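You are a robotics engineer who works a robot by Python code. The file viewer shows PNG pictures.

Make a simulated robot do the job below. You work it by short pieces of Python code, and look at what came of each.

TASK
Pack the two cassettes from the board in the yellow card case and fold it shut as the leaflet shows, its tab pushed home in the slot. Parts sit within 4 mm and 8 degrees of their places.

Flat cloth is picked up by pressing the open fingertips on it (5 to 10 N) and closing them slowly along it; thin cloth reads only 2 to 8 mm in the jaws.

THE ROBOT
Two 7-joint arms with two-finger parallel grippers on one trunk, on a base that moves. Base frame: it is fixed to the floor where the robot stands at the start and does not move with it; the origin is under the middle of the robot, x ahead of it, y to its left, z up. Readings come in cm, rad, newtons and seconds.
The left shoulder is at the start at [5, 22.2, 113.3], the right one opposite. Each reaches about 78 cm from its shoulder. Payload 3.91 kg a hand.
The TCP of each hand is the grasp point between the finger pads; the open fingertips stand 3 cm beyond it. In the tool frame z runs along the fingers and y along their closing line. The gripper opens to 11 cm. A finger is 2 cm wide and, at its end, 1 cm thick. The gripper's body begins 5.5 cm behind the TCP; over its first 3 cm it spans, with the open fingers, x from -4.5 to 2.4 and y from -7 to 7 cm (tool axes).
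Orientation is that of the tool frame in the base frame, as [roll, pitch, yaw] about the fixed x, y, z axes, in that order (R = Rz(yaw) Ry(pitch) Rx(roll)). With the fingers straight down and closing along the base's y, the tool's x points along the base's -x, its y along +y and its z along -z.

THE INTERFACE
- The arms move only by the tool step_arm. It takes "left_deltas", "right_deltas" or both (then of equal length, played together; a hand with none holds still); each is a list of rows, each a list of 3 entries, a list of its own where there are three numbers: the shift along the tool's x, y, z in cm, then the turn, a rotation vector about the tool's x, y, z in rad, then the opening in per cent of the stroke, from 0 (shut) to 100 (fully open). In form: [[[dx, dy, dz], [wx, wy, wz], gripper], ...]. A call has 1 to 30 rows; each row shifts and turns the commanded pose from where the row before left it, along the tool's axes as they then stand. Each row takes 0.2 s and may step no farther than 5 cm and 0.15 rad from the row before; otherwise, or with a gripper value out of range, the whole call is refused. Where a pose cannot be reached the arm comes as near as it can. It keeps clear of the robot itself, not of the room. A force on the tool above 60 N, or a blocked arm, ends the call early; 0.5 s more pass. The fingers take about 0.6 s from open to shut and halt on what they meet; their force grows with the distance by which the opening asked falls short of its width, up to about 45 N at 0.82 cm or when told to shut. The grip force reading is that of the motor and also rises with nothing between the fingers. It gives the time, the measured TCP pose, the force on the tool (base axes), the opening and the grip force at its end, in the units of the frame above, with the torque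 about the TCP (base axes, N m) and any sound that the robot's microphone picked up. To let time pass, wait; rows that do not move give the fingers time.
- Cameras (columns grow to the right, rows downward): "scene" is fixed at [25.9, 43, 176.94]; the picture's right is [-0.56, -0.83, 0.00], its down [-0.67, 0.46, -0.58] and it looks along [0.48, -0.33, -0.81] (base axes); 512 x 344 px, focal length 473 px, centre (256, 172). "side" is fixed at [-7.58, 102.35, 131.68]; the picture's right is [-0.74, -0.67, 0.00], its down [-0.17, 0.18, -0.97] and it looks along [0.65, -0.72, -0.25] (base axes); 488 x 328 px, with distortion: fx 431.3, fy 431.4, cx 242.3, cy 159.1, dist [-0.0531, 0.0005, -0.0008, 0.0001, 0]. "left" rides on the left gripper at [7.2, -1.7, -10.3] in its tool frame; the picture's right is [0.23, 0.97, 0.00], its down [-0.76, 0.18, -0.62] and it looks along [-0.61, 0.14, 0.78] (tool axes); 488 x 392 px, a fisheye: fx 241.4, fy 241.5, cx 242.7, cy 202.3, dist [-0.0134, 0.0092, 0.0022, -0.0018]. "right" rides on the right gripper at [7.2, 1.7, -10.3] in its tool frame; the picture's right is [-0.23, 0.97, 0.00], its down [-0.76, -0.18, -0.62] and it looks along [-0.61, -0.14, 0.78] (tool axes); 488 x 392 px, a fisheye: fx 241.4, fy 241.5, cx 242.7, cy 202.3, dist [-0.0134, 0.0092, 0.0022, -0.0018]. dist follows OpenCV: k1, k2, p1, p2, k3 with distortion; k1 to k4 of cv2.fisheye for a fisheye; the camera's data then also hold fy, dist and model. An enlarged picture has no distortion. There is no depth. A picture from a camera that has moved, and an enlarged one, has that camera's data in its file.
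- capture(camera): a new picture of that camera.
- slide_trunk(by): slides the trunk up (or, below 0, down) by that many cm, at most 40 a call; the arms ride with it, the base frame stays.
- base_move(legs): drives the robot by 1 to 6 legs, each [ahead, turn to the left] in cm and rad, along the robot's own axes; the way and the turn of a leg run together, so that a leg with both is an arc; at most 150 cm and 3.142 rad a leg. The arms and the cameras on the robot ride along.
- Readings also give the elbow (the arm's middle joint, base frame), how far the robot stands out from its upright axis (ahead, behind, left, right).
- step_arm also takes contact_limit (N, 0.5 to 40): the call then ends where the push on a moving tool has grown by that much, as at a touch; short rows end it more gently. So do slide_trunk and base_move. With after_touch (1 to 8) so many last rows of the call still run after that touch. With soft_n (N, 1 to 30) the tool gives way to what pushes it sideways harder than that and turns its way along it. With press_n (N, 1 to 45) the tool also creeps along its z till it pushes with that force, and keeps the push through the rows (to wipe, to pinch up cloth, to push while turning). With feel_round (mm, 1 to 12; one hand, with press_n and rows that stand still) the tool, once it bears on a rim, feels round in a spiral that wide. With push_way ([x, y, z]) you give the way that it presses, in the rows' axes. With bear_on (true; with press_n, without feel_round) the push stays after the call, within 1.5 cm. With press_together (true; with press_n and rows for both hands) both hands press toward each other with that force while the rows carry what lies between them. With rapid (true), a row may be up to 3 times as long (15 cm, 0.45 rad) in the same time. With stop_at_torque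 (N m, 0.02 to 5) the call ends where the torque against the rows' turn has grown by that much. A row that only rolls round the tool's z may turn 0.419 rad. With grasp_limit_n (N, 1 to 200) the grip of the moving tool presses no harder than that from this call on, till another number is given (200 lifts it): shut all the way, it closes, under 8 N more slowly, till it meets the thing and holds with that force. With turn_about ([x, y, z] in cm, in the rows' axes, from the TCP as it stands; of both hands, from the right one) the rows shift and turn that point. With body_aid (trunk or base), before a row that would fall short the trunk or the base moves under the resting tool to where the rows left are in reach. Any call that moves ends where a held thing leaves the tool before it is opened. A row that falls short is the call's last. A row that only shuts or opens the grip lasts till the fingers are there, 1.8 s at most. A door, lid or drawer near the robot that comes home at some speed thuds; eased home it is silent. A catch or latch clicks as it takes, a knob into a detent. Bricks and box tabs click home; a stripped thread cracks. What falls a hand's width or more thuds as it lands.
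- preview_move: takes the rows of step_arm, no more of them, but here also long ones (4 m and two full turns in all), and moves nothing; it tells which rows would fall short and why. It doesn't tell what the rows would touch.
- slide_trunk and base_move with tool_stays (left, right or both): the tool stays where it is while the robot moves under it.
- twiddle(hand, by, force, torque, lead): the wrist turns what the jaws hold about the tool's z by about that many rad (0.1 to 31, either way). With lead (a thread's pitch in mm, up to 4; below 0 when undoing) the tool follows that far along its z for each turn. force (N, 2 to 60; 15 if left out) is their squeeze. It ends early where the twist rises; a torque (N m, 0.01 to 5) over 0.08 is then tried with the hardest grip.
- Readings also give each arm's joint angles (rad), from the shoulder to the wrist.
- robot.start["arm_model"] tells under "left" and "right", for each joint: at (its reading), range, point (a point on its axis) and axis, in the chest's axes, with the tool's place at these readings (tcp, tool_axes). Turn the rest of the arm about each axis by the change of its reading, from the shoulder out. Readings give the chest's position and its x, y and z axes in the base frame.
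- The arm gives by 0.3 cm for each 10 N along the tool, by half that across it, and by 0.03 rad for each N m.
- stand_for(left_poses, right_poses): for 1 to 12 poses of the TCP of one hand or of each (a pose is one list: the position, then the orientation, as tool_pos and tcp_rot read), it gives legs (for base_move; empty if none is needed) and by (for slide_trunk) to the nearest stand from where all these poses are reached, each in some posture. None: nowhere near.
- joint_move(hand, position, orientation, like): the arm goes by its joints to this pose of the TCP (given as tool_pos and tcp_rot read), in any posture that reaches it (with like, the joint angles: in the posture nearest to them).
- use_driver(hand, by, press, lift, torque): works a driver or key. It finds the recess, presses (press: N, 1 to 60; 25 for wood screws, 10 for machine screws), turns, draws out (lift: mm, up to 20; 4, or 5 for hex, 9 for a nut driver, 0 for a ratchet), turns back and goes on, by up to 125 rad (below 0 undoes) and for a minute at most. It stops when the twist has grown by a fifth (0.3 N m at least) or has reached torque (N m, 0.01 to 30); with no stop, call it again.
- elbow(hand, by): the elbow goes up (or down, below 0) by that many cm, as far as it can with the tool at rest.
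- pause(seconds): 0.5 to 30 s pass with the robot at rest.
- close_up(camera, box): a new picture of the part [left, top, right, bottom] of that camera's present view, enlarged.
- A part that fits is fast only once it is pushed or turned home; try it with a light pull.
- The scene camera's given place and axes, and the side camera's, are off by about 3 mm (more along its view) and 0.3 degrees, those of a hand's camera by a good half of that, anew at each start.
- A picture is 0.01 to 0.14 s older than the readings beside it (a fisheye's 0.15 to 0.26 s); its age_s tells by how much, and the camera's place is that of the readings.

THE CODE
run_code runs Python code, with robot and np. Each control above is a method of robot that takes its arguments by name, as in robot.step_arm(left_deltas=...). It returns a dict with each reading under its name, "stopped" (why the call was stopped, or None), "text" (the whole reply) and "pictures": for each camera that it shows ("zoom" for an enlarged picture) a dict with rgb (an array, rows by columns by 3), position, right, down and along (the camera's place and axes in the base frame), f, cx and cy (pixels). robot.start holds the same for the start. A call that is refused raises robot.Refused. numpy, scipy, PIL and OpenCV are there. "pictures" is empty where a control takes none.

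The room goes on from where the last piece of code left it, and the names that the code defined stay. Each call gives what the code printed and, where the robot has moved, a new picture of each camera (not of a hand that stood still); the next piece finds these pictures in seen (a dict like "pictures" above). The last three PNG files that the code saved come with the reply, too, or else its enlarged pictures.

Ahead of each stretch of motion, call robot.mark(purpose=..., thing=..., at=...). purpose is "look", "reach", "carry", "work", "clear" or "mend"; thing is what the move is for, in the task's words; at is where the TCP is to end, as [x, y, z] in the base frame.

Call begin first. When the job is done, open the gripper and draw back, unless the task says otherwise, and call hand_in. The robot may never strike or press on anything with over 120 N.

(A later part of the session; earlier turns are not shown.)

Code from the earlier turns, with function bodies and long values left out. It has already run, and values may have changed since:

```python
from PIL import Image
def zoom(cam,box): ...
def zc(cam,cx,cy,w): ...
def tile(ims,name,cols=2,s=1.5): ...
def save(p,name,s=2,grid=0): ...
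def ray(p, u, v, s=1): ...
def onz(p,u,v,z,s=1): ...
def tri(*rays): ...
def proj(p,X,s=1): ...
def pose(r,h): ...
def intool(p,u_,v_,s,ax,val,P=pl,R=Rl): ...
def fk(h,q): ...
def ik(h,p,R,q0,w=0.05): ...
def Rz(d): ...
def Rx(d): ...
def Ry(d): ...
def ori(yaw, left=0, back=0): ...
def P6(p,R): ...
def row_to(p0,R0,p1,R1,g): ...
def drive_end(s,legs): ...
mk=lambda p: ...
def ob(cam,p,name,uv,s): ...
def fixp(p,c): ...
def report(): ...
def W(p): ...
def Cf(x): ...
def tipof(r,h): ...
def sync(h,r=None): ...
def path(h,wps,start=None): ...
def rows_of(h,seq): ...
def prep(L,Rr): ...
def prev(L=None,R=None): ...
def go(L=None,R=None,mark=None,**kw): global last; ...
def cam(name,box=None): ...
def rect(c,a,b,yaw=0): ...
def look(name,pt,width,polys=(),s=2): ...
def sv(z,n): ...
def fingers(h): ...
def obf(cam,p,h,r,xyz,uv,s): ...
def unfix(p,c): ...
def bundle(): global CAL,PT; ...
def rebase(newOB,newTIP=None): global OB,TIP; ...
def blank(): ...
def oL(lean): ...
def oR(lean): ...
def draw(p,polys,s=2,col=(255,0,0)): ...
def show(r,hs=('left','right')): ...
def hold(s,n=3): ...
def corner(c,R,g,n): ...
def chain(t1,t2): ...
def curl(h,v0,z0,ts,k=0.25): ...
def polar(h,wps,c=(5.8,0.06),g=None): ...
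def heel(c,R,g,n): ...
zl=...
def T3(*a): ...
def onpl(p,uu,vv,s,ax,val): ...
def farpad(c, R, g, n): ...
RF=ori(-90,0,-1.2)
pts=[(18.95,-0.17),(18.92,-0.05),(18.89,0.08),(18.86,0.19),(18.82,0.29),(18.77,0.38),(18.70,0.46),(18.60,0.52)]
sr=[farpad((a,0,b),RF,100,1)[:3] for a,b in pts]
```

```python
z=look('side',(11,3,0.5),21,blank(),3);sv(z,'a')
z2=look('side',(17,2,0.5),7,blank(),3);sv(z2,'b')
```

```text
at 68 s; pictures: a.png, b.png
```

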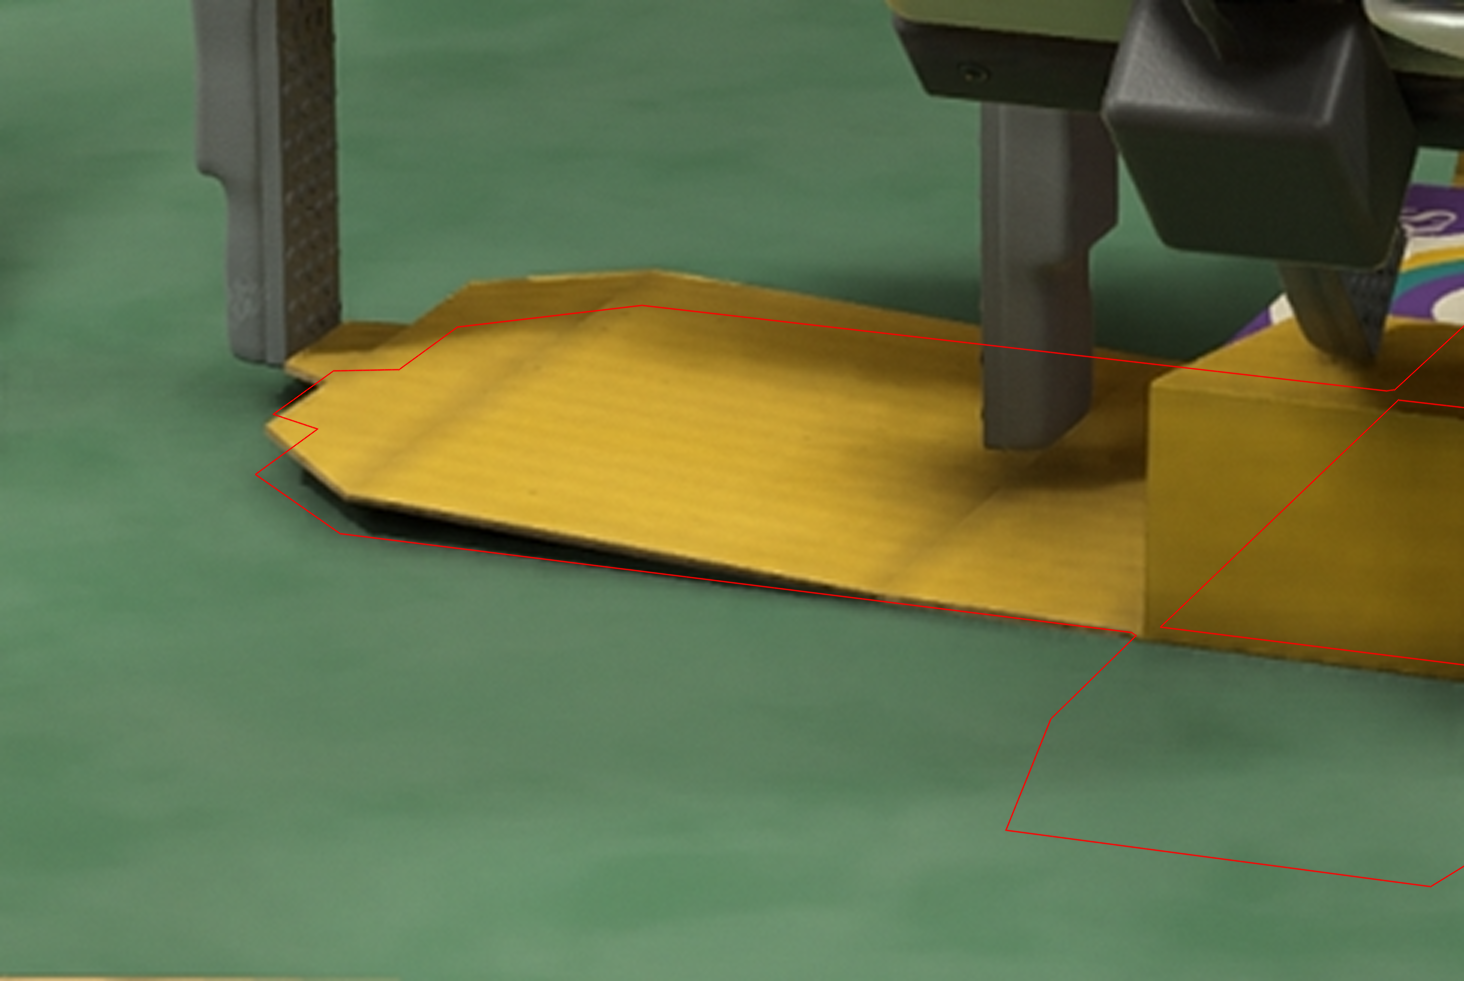

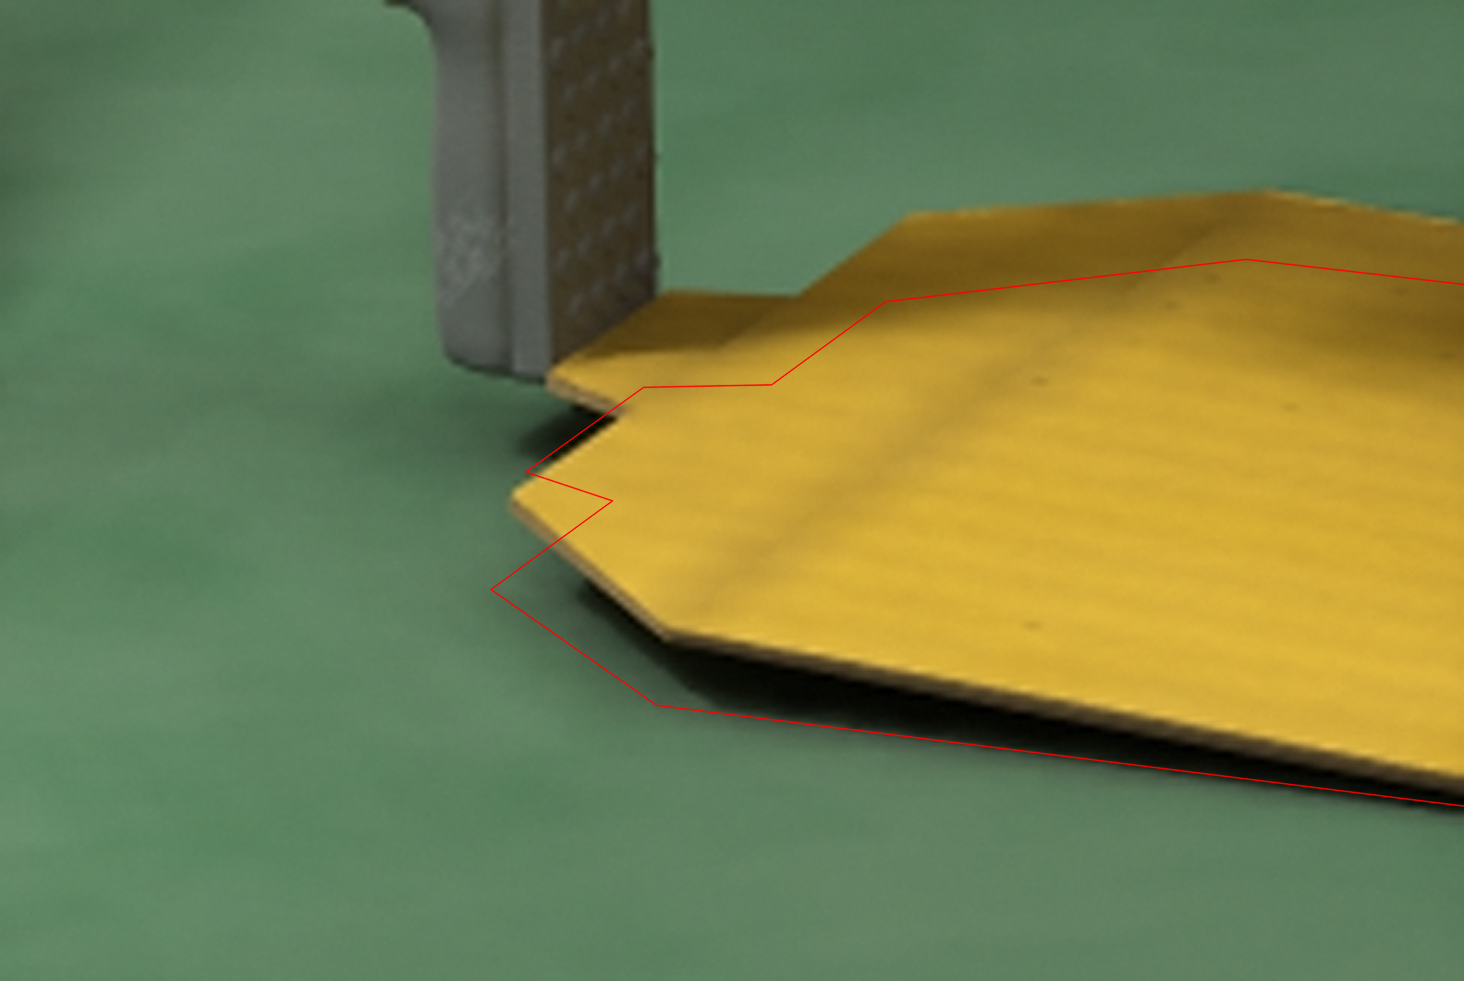

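```python
G=68
R1=ori(-90,0,1.0)
sr=path('right',[farpad((18.75,0,1.0),RF,100,2),farpad((19.45,0,1.1),RF,100,2),farpad((19.4,0,0.9),R1,G,4)])
if 'every' in prev(None,sr):
    r=go(None,hold(sr,2),mark=('mend','tab of the yellow card case'))
    print(r['right_joint angles'])
    z=look('side',(14,2,0.5),14,blank()+fingers('right'),3);sv(z,'a')
```

```text
preview: every row is in reach
left tip [-0.09  2.69  4.32] err [-0.09 -0.1   0.52] rot [-0.4  0.1 -0.2] Fmean [-2.7 -0.5  8.7] M [-0.12  0.09 -0.06] gap 2.73 0.0
right tip [15.68 -0.02  0.95] err [ 0.02 -0.02  0.12] rot [0.2 0.3 0. ] Fmean [ 0.6 -0.7  0.1] M [ 0.02  0.   -0.01] gap 7.5 0.0
   time: 70.3 | elbows [-15.  42.  25.] [-11. -13.  25.]
[1.478, -0.159, -1.6, 0.368, -1.593, 1.47, -1.047]
at 70 s; pictures: scene, right, side, a.png
```

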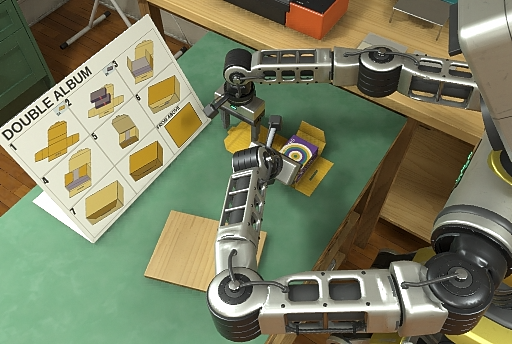

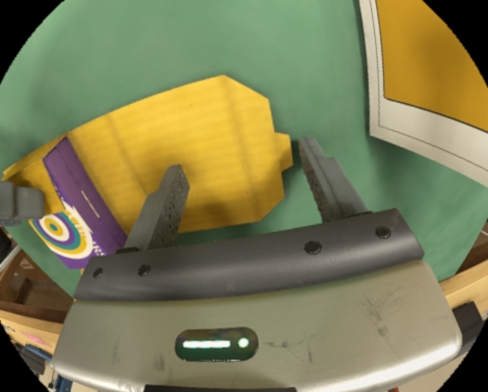

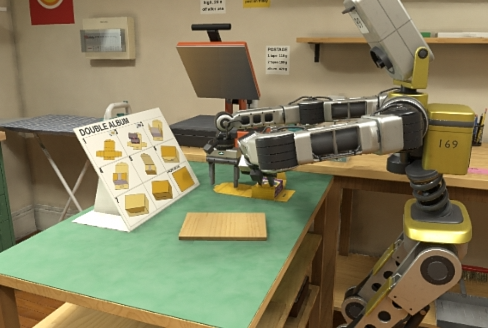

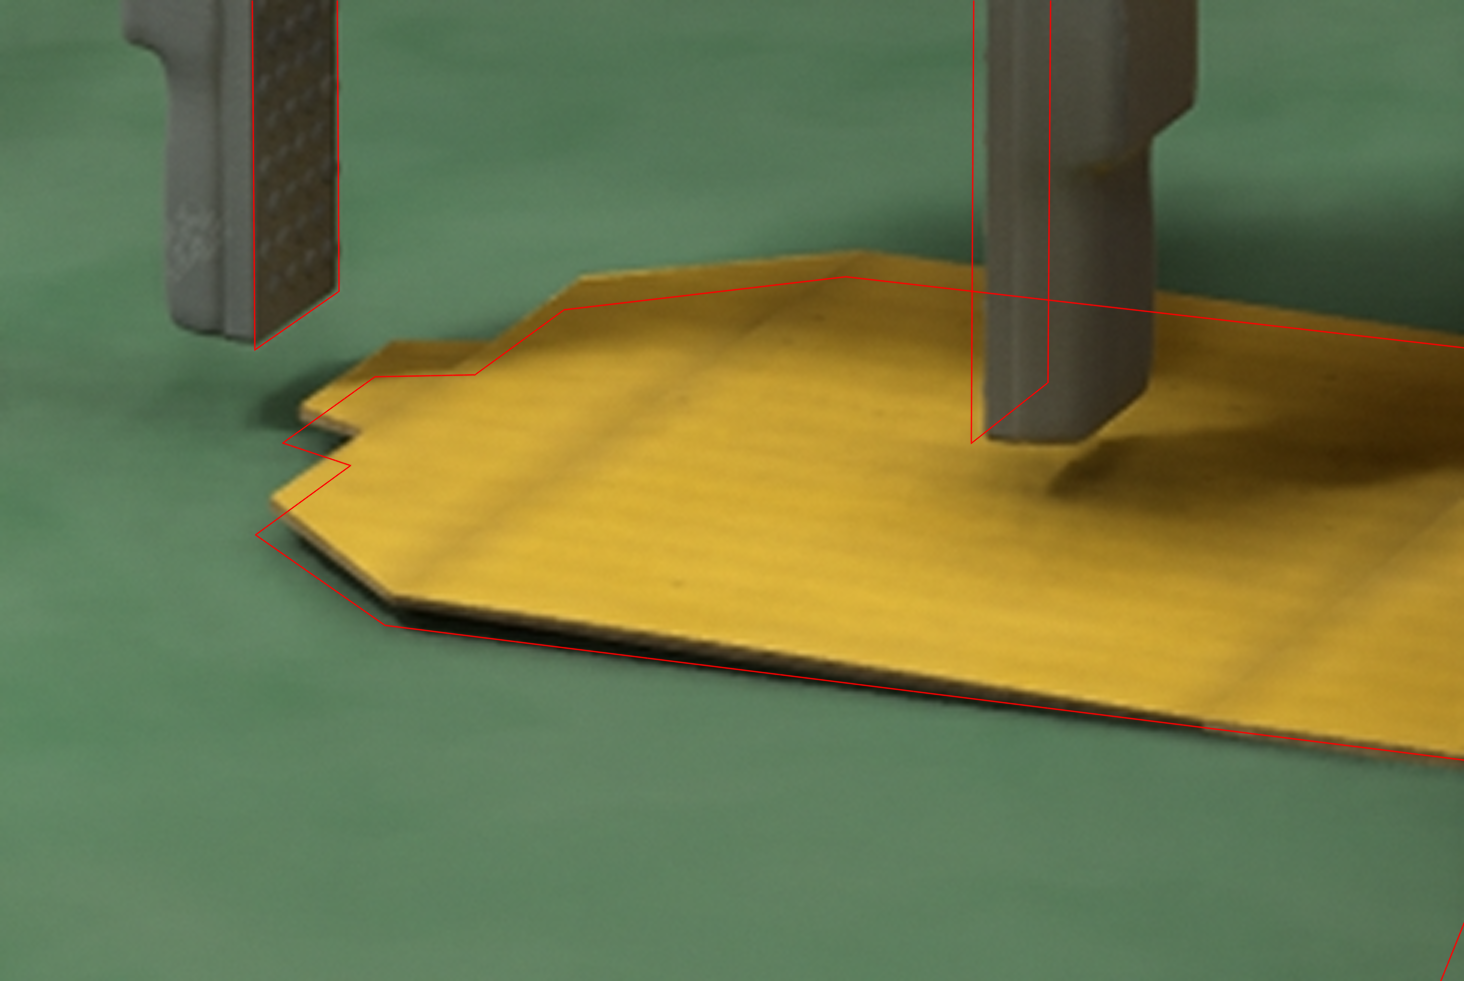

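```python
def two(uf,zf,zn,g=None,n=1,vv=0):
    g=g or G
    return farpad((uf,vv,zf),ori(-90,0,np.degrees(np.arcsin((zf-zn)/(g*.11)))),g,n)
sr=path('right',[two(19.15,0.02,0.15,n=3),two(18.66,0.0,0.15,n=2),two(18.62,0.1,0.06,n=1),two(18.58,0.45,0.0,n=4)])
if 'every' in prev(None,sr):
    r=go(None,hold(sr,2),mark=('work','tab of the yellow card case'))
    z=look('side',(15,2,0.5),11,blank()+fingers('right'),3);sv(z,'a')
    sv(look('right',(18.3,0,0.5),6,[],1.5),'b')
```

```text
preview: every row is in reach
left tip [-0.11  2.66  4.32] err [-0.11 -0.13  0.52] rot [-0.4  0.1 -0.2] Fmean [-3.2  0.2  9.2] M [-0.11  0.07 -0.1 ] gap 2.73 0.0
right tip [15.12 -0.06  0.34] err [ 0.28 -0.06  0.11] rot [-0.1 -0.3 -0.3] Fmean [ 4.2 -0.1  1.2] M [-0.01 -0.04  0.04] gap 7.5 1.2
   time: 72.8 | elbows [-15.  42.  25.] [-10. -17.  25.]
at 73 s; pictures: scene, right, side, a.png, b.png
```

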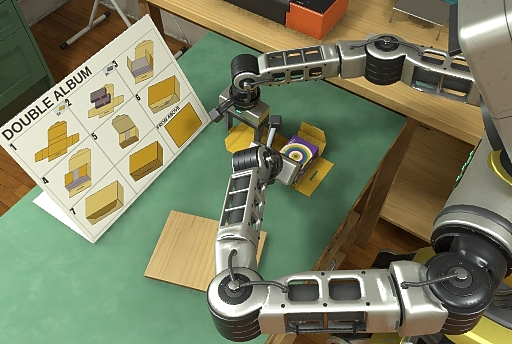

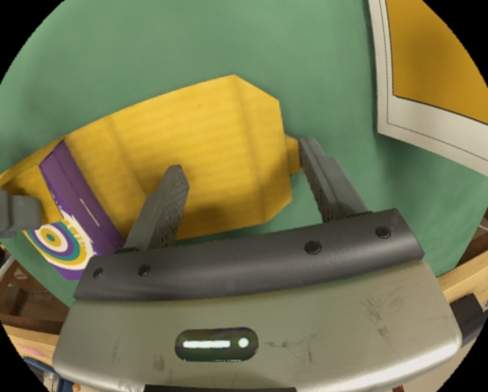

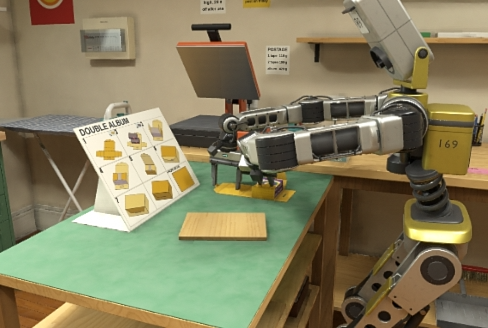

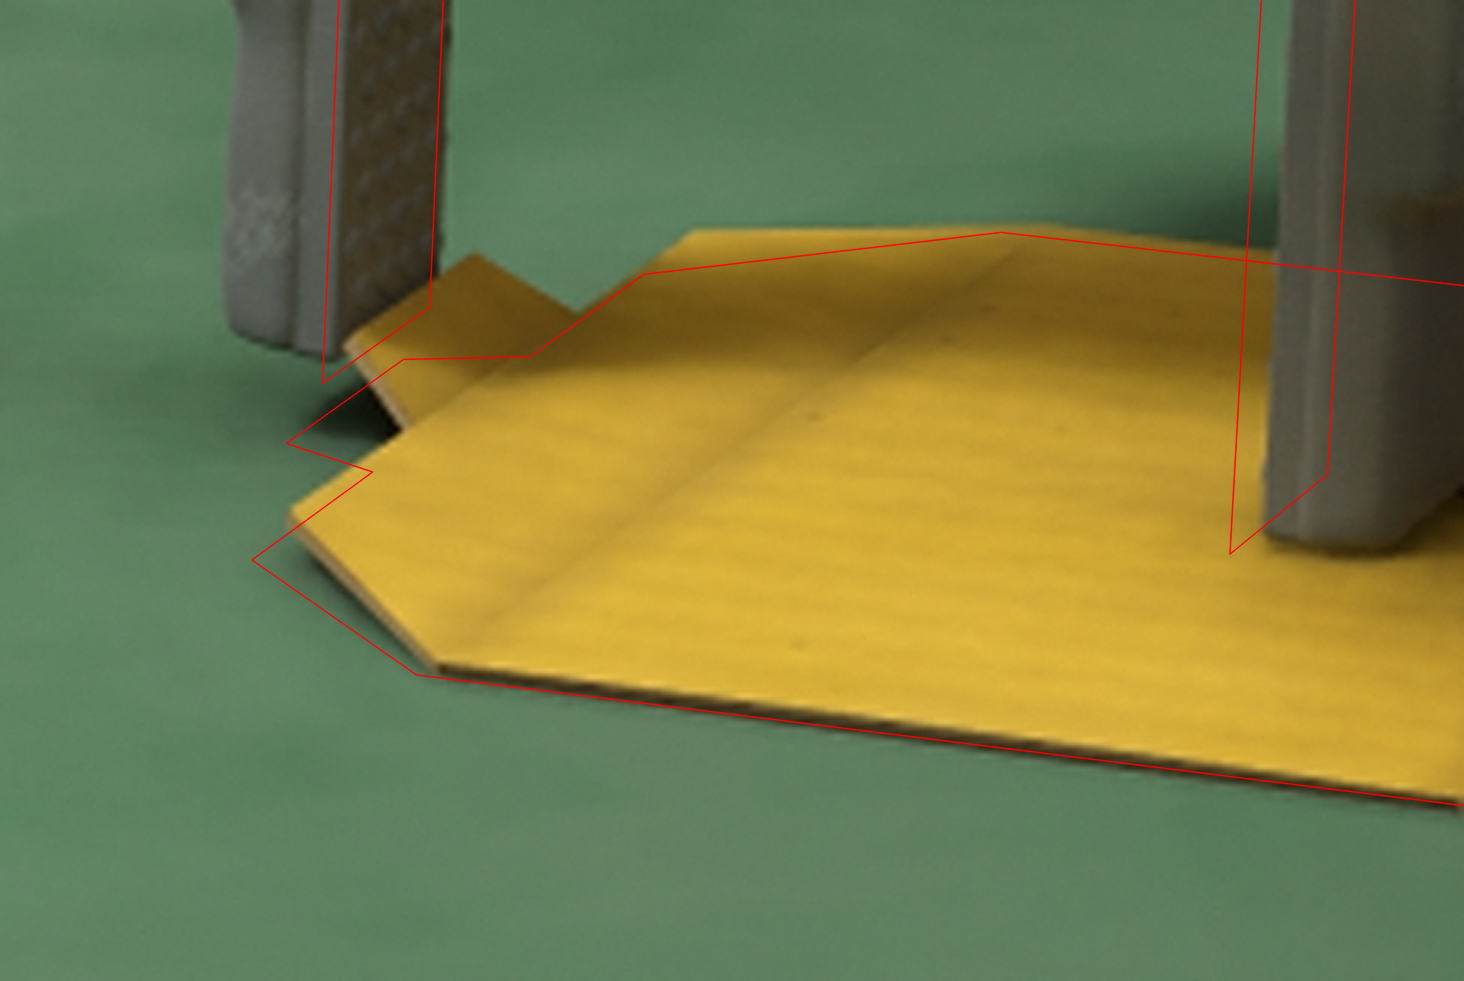

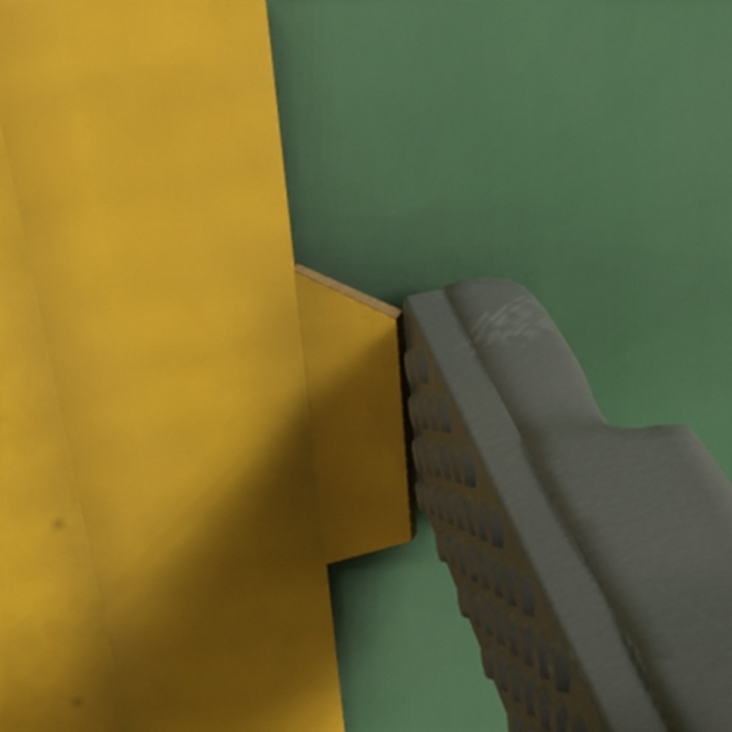

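```python
sr=path('right',[two(18.45,0.42,0.25,n=2),two(17.9,0.45,0.35,n=3),two(17.58,0.42,0.35,n=2),two(17.38,0.22,0.3,n=3)])
r=go(None,hold(sr,3),mark=('work','tab of the yellow card case'))
def tabpoly(ang,flap=0,du=-0.2,lid=0):
    a=np.radians([lid,lid+flap,lid+flap+ang]);p0=np.array([7.85+du,0,.09]);d=[np.array([np.cos(x),0,np.sin(x)]) for x in a]
    p1=p0+8.12*d[0];p2=p1+2.23*d[1];p3=p2+.9*d[2];y=np.array([0,1.,0])
    return [[p0+5.7*y,p1+5.7*y,p1-5.7*y,p0-5.7*y],[p1+5.7*y,p2+3.72*y,p2-3.72*y,p1-5.7*y],[p2+1.5*y,p3+1.1*y,p3-1.1*y,p2-1.5*y]]
z=look('side',(17,1,0.5),7,tabpoly(150),2.5);sv(z,'a')
sv(look('right',(18,0,0.5),6,tabpoly(150),1.5),'b')
```

```text
left tip [-0.1   2.67  4.32] err [-0.1  -0.12  0.52] rot [-0.4  0.1 -0.2] Fmean [-2.7 -0.6  8.9] M [-0.09  0.05 -0.12] gap 2.73 0.1
right tip [13.74 -0.06  0.3 ] err [ 0.1  -0.06  0.04] rot [ 0.   0.1 -0.2] Fmean [0.3 0.4 1. ] M [ 0.03 -0.06 -0.01] gap 7.5 0.1
   time: 76.1 | elbows [-15.  42.  25.] [-10. -16.  25.]
at 76 s; pictures: scene, right, side, a.png, b.png
```

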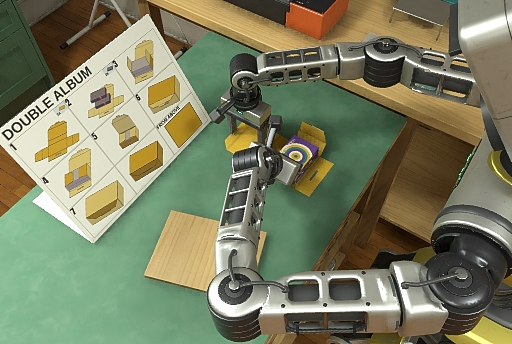

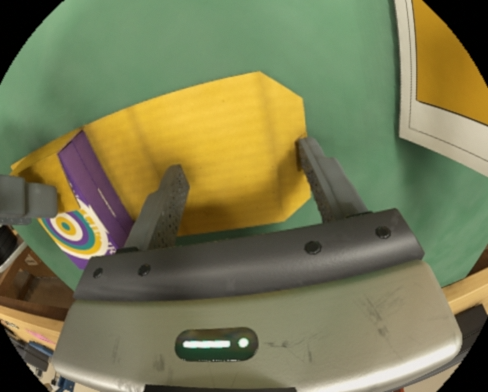

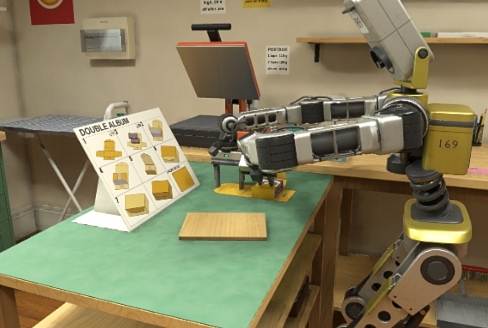

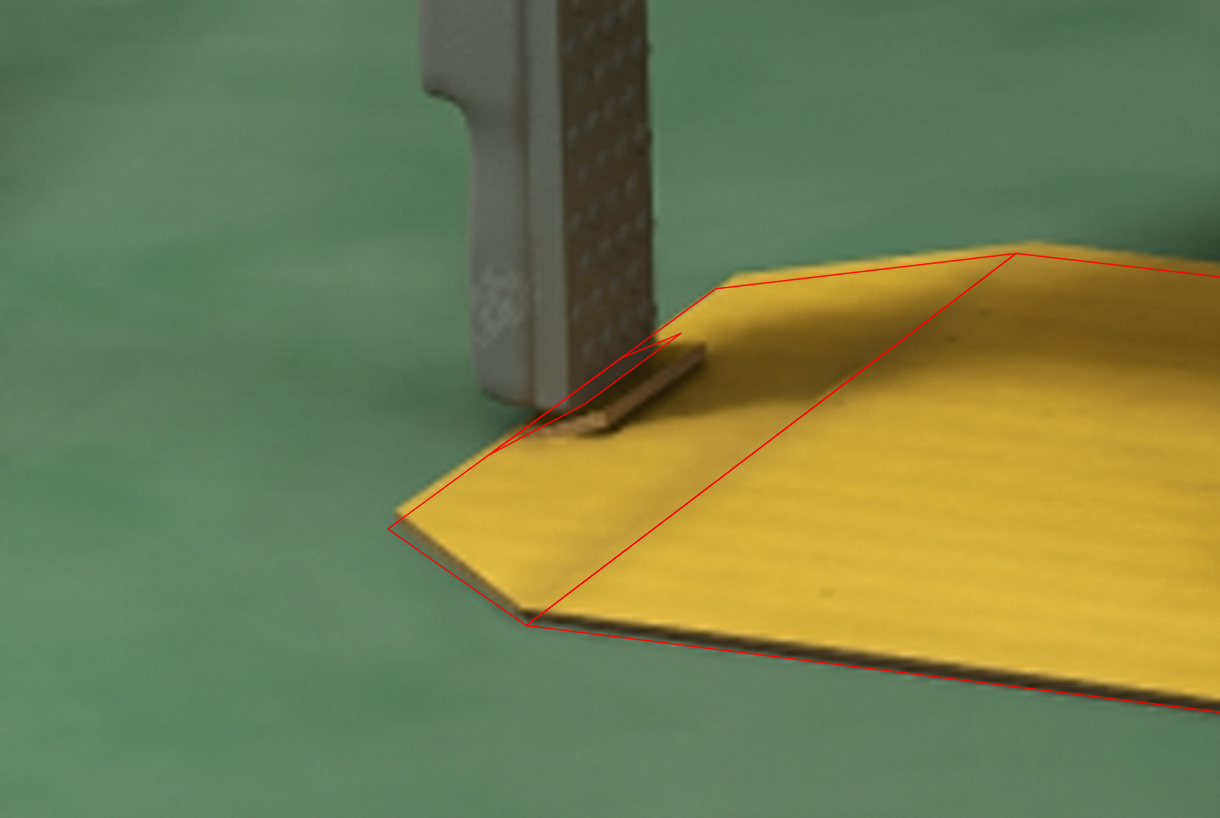

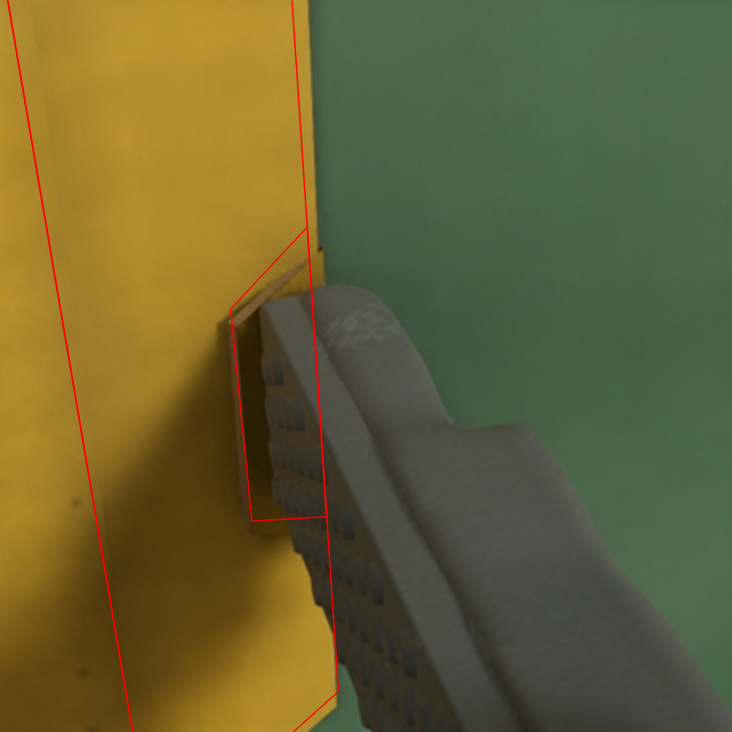

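```python
sr=path('right',[two(17.75,0.62,0.6,n=2,vv=-.1),two(18.6,0.55,0.6,n=3,vv=-.25)])
r=go(None,hold(sr,3),mark=('work','tab of the yellow card case'))
def mv(polys,du=0,dv=0,yaw=0): return [np.array(p)@Rz(yaw).T+[du,dv,0] for p in polys]
z=look('side',(17,1,0.5),7,[],2.5);sv(z,'a')
zr=look('right',(18,0,0.5),6,[],1.5);sv(zr,'b')
```

```text
left tip [-0.09  2.66  4.32] err [-0.09 -0.12  0.52] rot [-0.4  0.1 -0.2] Fmean [-2.8 -0.2  8.9] M [-0.13  0.07 -0.08] gap 2.73 0.0
right tip [14.92 -0.22  0.74] err [0.06 0.03 0.17] rot [ 0.   0.3 -0.2] Fmean [-0.1  0.1  0.1] M [-0.01 -0.02 -0.01] gap 7.5 0.0
   time: 77.8 | elbows [-15.  42.  25.] [-10. -14.  25.]
at 78 s; pictures: scene, right, side, a.png, b.png
```

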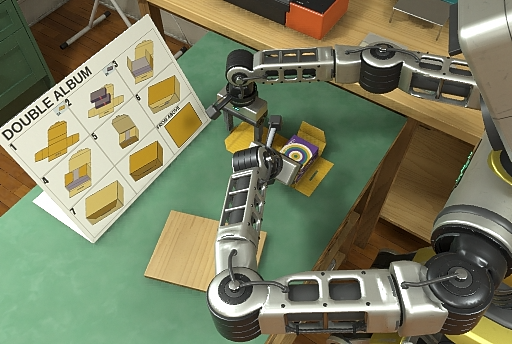

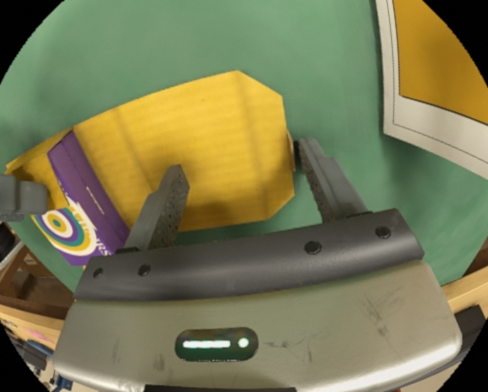

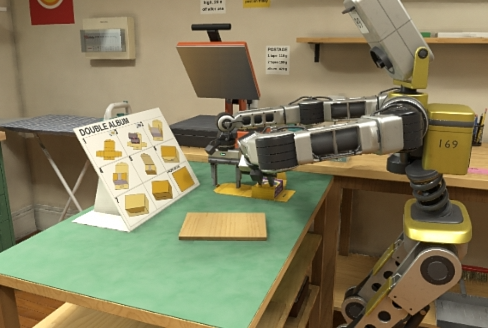

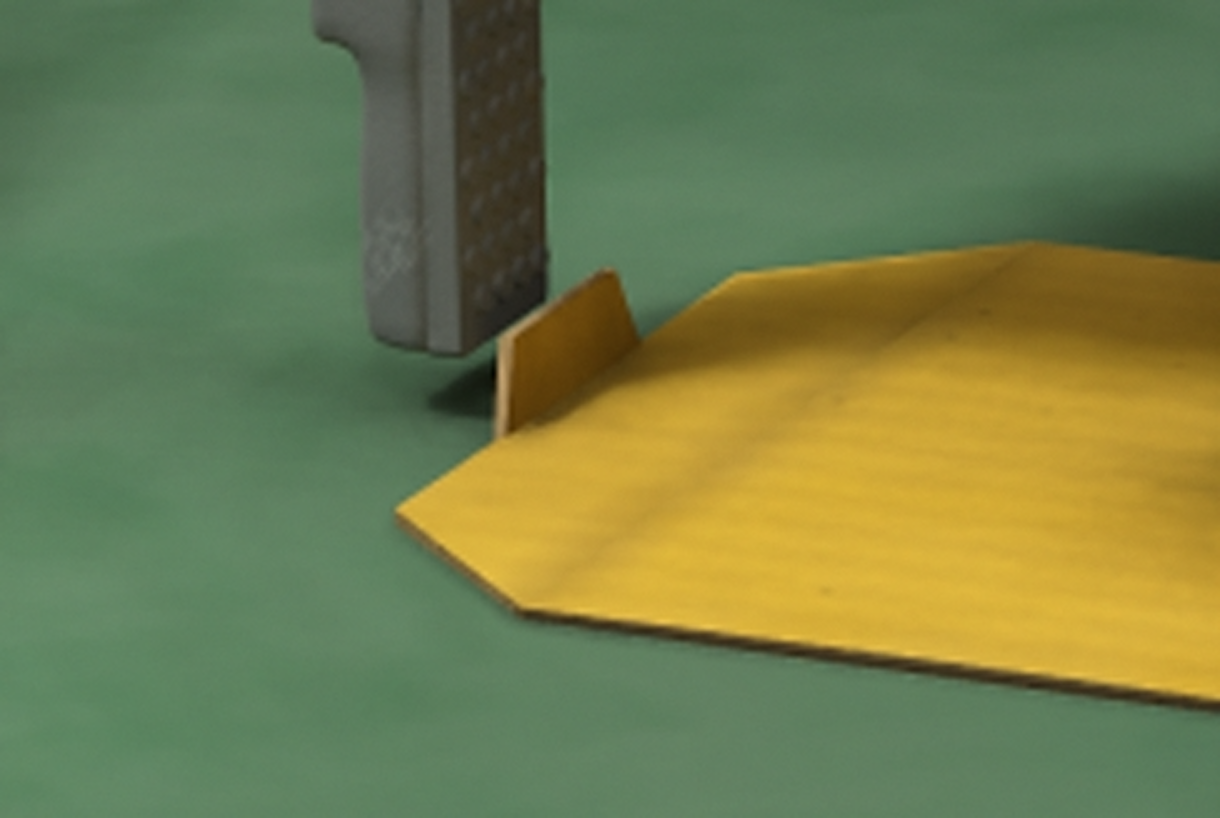

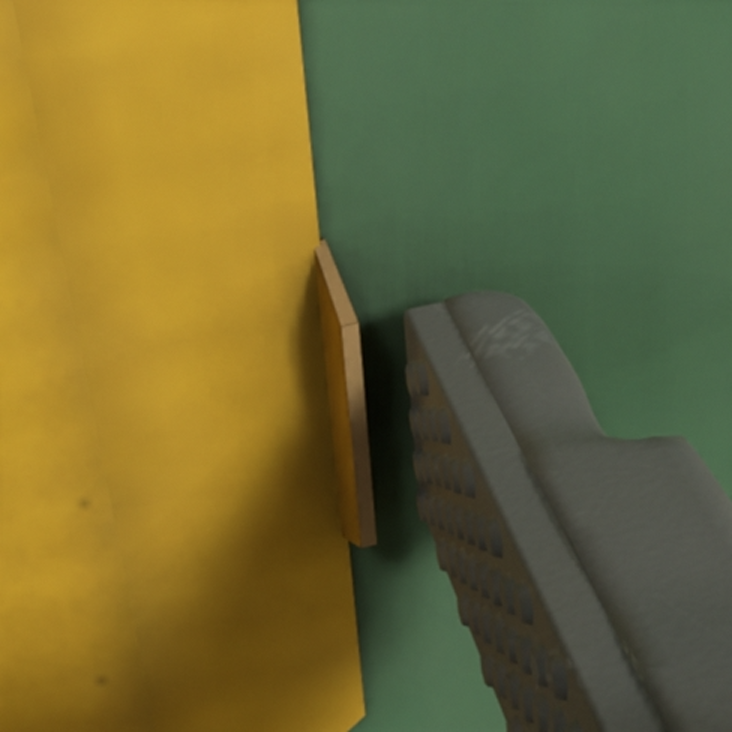

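```python
fl=T3(ray(z,737,274,2.5),ray(zr,365,715,1.5))
rl=T3(ray(z,501,436,2.5),ray(zr,319,245,1.5));tl=T3(ray(z,505,335,2.5),ray(zr,350,324,1.5));tr=T3(ray(z,606,268,2.5),ray(zr,369,545,1.5))
print(fl,rl,tl,tr, onpl(z,394,511,2.5,2,fl[0][2]),onpl(z,520,608,2.5,2,0.15),onpl(z,1035,241,2.5,2,0.15))
d=tl[0]-rl[0];print(np.degrees(np.arctan2(d[2],d[0])))
ims=[]
for ang in (70,80,90):
    ims.append(draw(z,mv(tabpoly(ang,1.5,-0.2),0,-0.05,-0.8),2.5)[200:600,330:800])
Image.fromarray(np.hstack(ims)).save('a.png')
```

```text
(array([17.91, -3.87,  0.18]), 0.05) (array([18.02,  1.28,  0.19]), 0.04) (array([18.12,  0.9 ,  1.03]), 0.03) (array([18.08, -1.27,  1.02]), 0.03) [18.05  3.49  0.18] [15.95  5.45  0.15] [15.68 -5.94  0.15]
82.89389275737535
at 78 s; pictures: a.png
```

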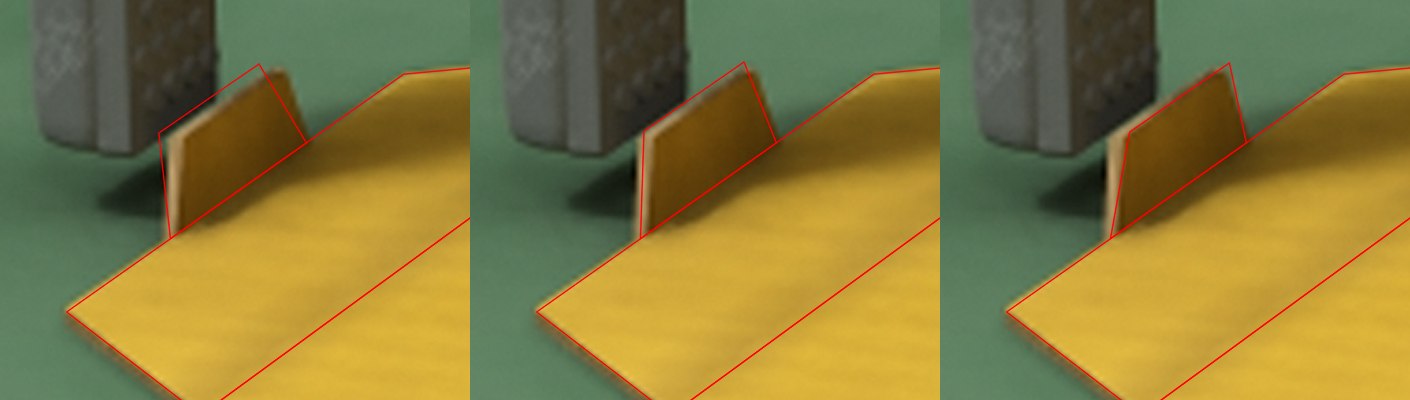

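```python
def wing(sg,t1,t2):
    a=np.radians([t1,t1+t2]);p0=np.array([0,sg*5.8,.06]);d=[np.array([0,sg*np.cos(x),np.sin(x)]) for x in a]
    p1=p0+3.55*d[0];p2=p1+4.2*d[1];x=np.array([1.,0,0])
    return [[p0+3.83*x,p1+3.83*x,p1-3.83*x,p0-3.83*x],[p1+3.83*x,p2+2.93*x,p2-2.93*x,p1-3.83*x]]
pol=mv(wing(-1,52,44)+blank(),-0.2,-0.05,-0.7)
zl2=look('left',(0,-2,4),16,pol,1.5)
old=draw(zl,mv(wing(-1,52,44)+blank(),0.07,0,0),1.5)
Image.fromarray(np.hstack([old,zl2['im']])).save('a.png')
sv(look('scene',(0,-4,3),18,pol,2.5),'b')
```

```text
at 78 s; pictures: a.png, b.png
```

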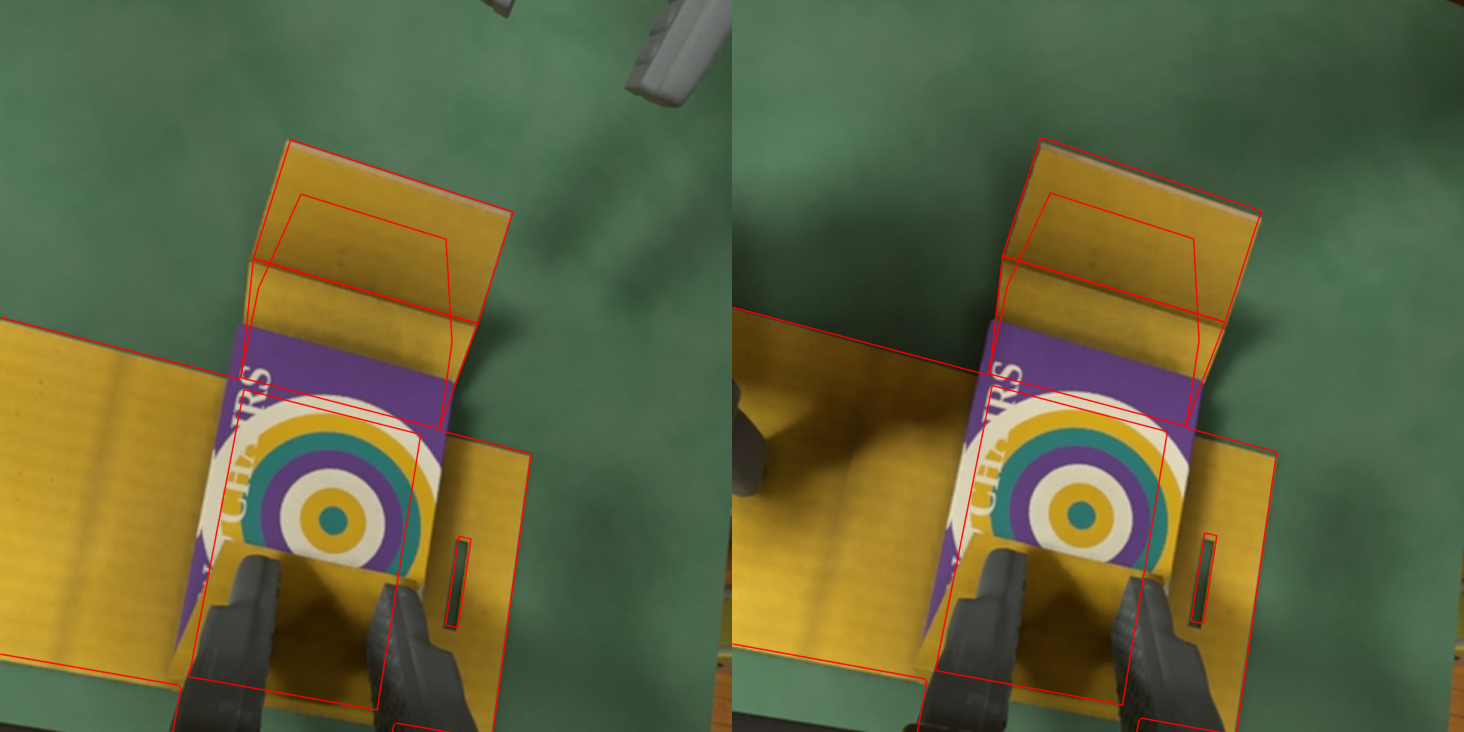

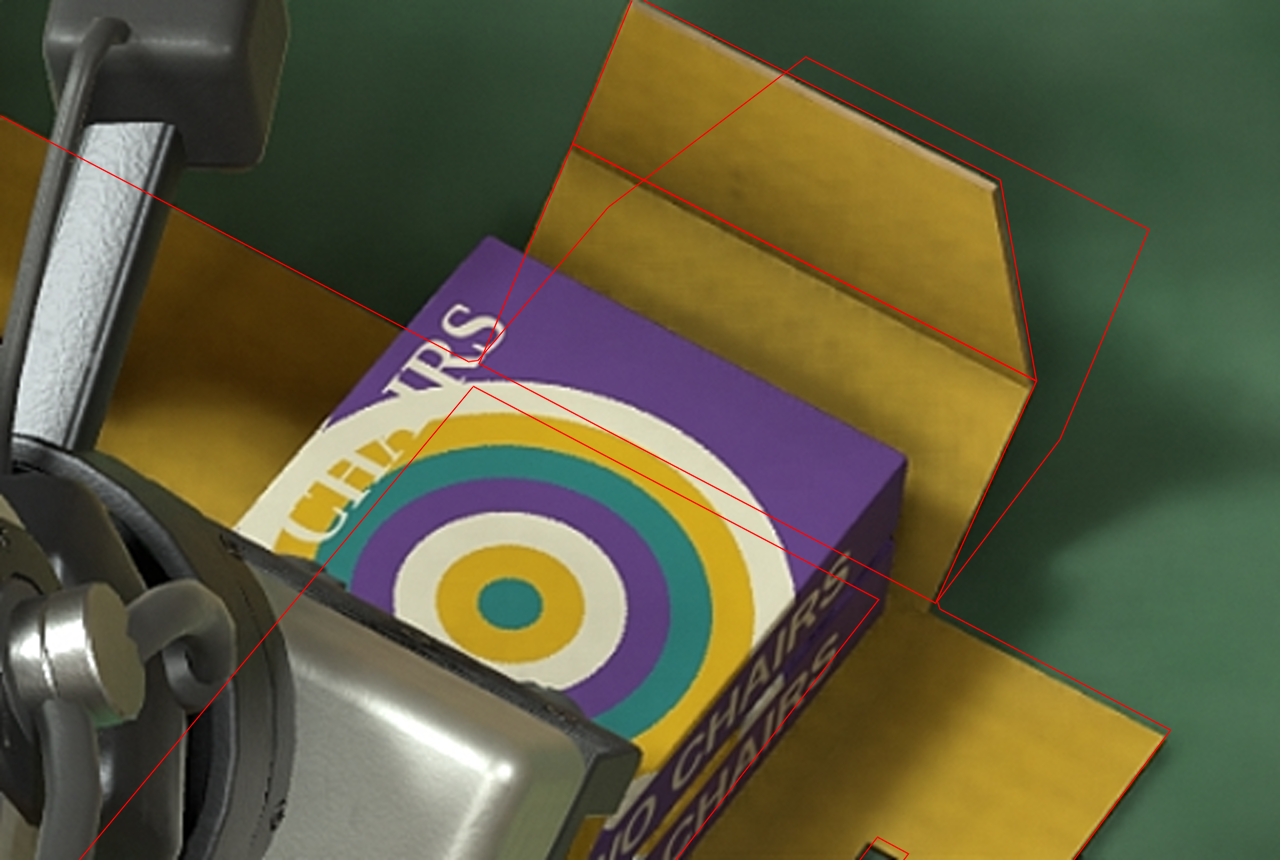

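```python
sr=path('right',[two(17.95,0.47,0.45,n=2,vv=-.25),two(17.6,0.42,0.38,n=1,vv=-.25),two(17.38,0.16,0.28,n=2,vv=-.25)])
sr=hold(sr,14)
sr+=path('right',[two(17.75,0.62,0.6,n=2,vv=-.25),two(18.5,0.5,0.55,n=3,vv=-.25)],start=sr[-1])
r=go(None,hold(sr,2),mark=('work','tab of the yellow card case'))
z=look('side',(17,1,0.5),7,[],2.5)
ims=[]
for ang in (80,90,100):
    ims.append(draw(z,mv(tabpoly(ang,1.5,-0.2),0,-0.05,-0.8),2.5)[200:600,330:800])
Image.fromarray(np.hstack(ims)).save('a.png')
zr=look('right',(18,0,0.5),6,[],1.5);sv(zr,'b')
```

```text
left tip [-0.08  2.67  4.32] err [-0.08 -0.12  0.52] rot [-0.4  0.1 -0.2] Fmean [-2.1 -0.5  9.3] M [-0.14  0.02 -0.13] gap 2.73 0.2
right tip [15.05 -0.36  0.55] err [ 0.29 -0.11  0.03] rot [ 0.1 -0.1 -0.2] Fmean [ 0.   0.1 -0.4] M [ 0.01  0.02 -0.01] gap 7.5 0.1
   time: 83.1 | elbows [-15.  42.  25.] [-10. -15.  26.]
at 83 s; pictures: scene, side, a.png, b.png
```

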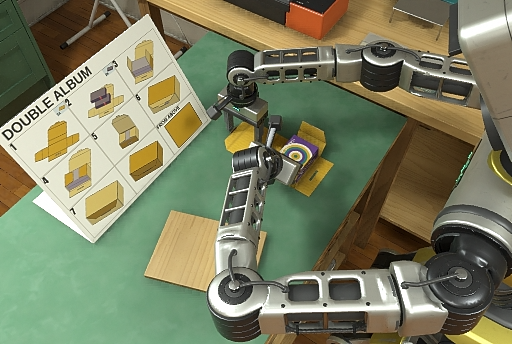

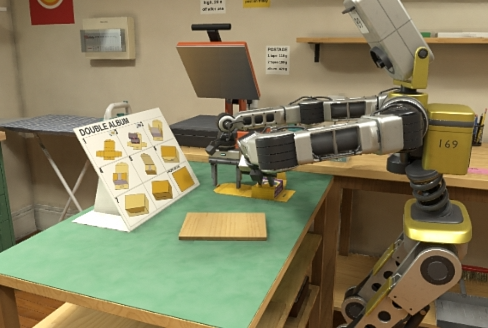

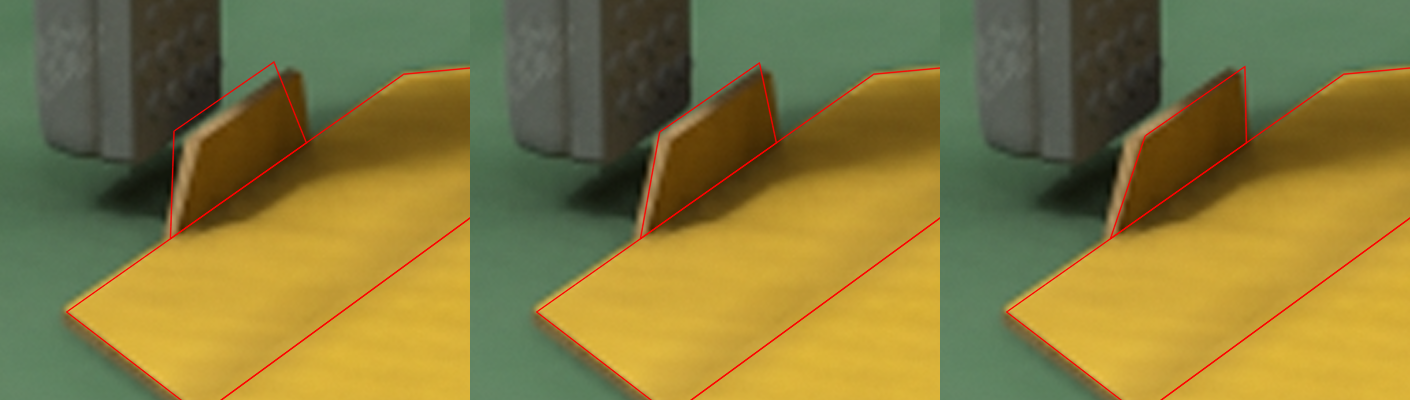

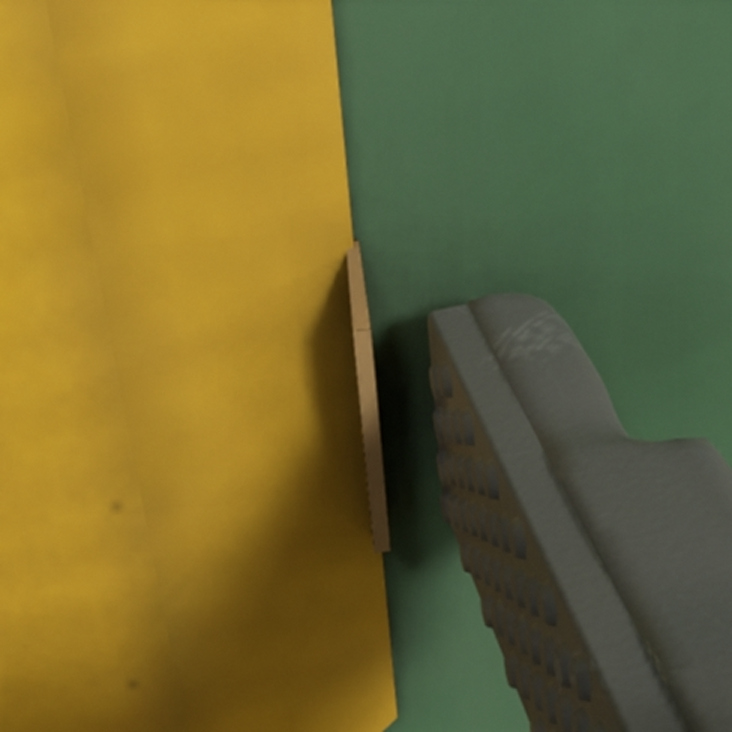

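```python
sr=path('right',[two(18.28,-0.12,0.05,n=2,vv=-.2),two(17.8,-0.15,0.05,n=2,vv=-.2),two(17.73,0.0,-0.05,n=1,vv=-.2),two(17.62,0.4,-0.1,n=3,vv=-.2),two(17.45,0.8,-0.05,n=3,vv=-.2)])
r=go(None,hold(sr,2),mark=('work','closing flap of the yellow card case'))
z=look('side',(14.5,2,0.5),11,mv(tabpoly(92,25,0),0,-0.05,-0.8),2.5);sv(z,'a')
```

```text
left tip [-0.09  2.69  4.32] err [-0.09 -0.1   0.52] rot [-0.4  0.1 -0.2] Fmean [-3.2  0.2  8.6] M [-0.1   0.05 -0.11] gap 2.73 0.0
right tip [14.19 -0.37  0.71] err [ 0.45 -0.17  0.34] rot [-0.2 -0.2 -0.4] Fmean [ 8.  -0.4  6.3] M [-0.01  0.08  0.01] gap 7.49 0.0
   time: 85.8 | elbows [-15.  42.  25.] [ -9. -19.  26.]
at 86 s; pictures: scene, right, side, a.png
```

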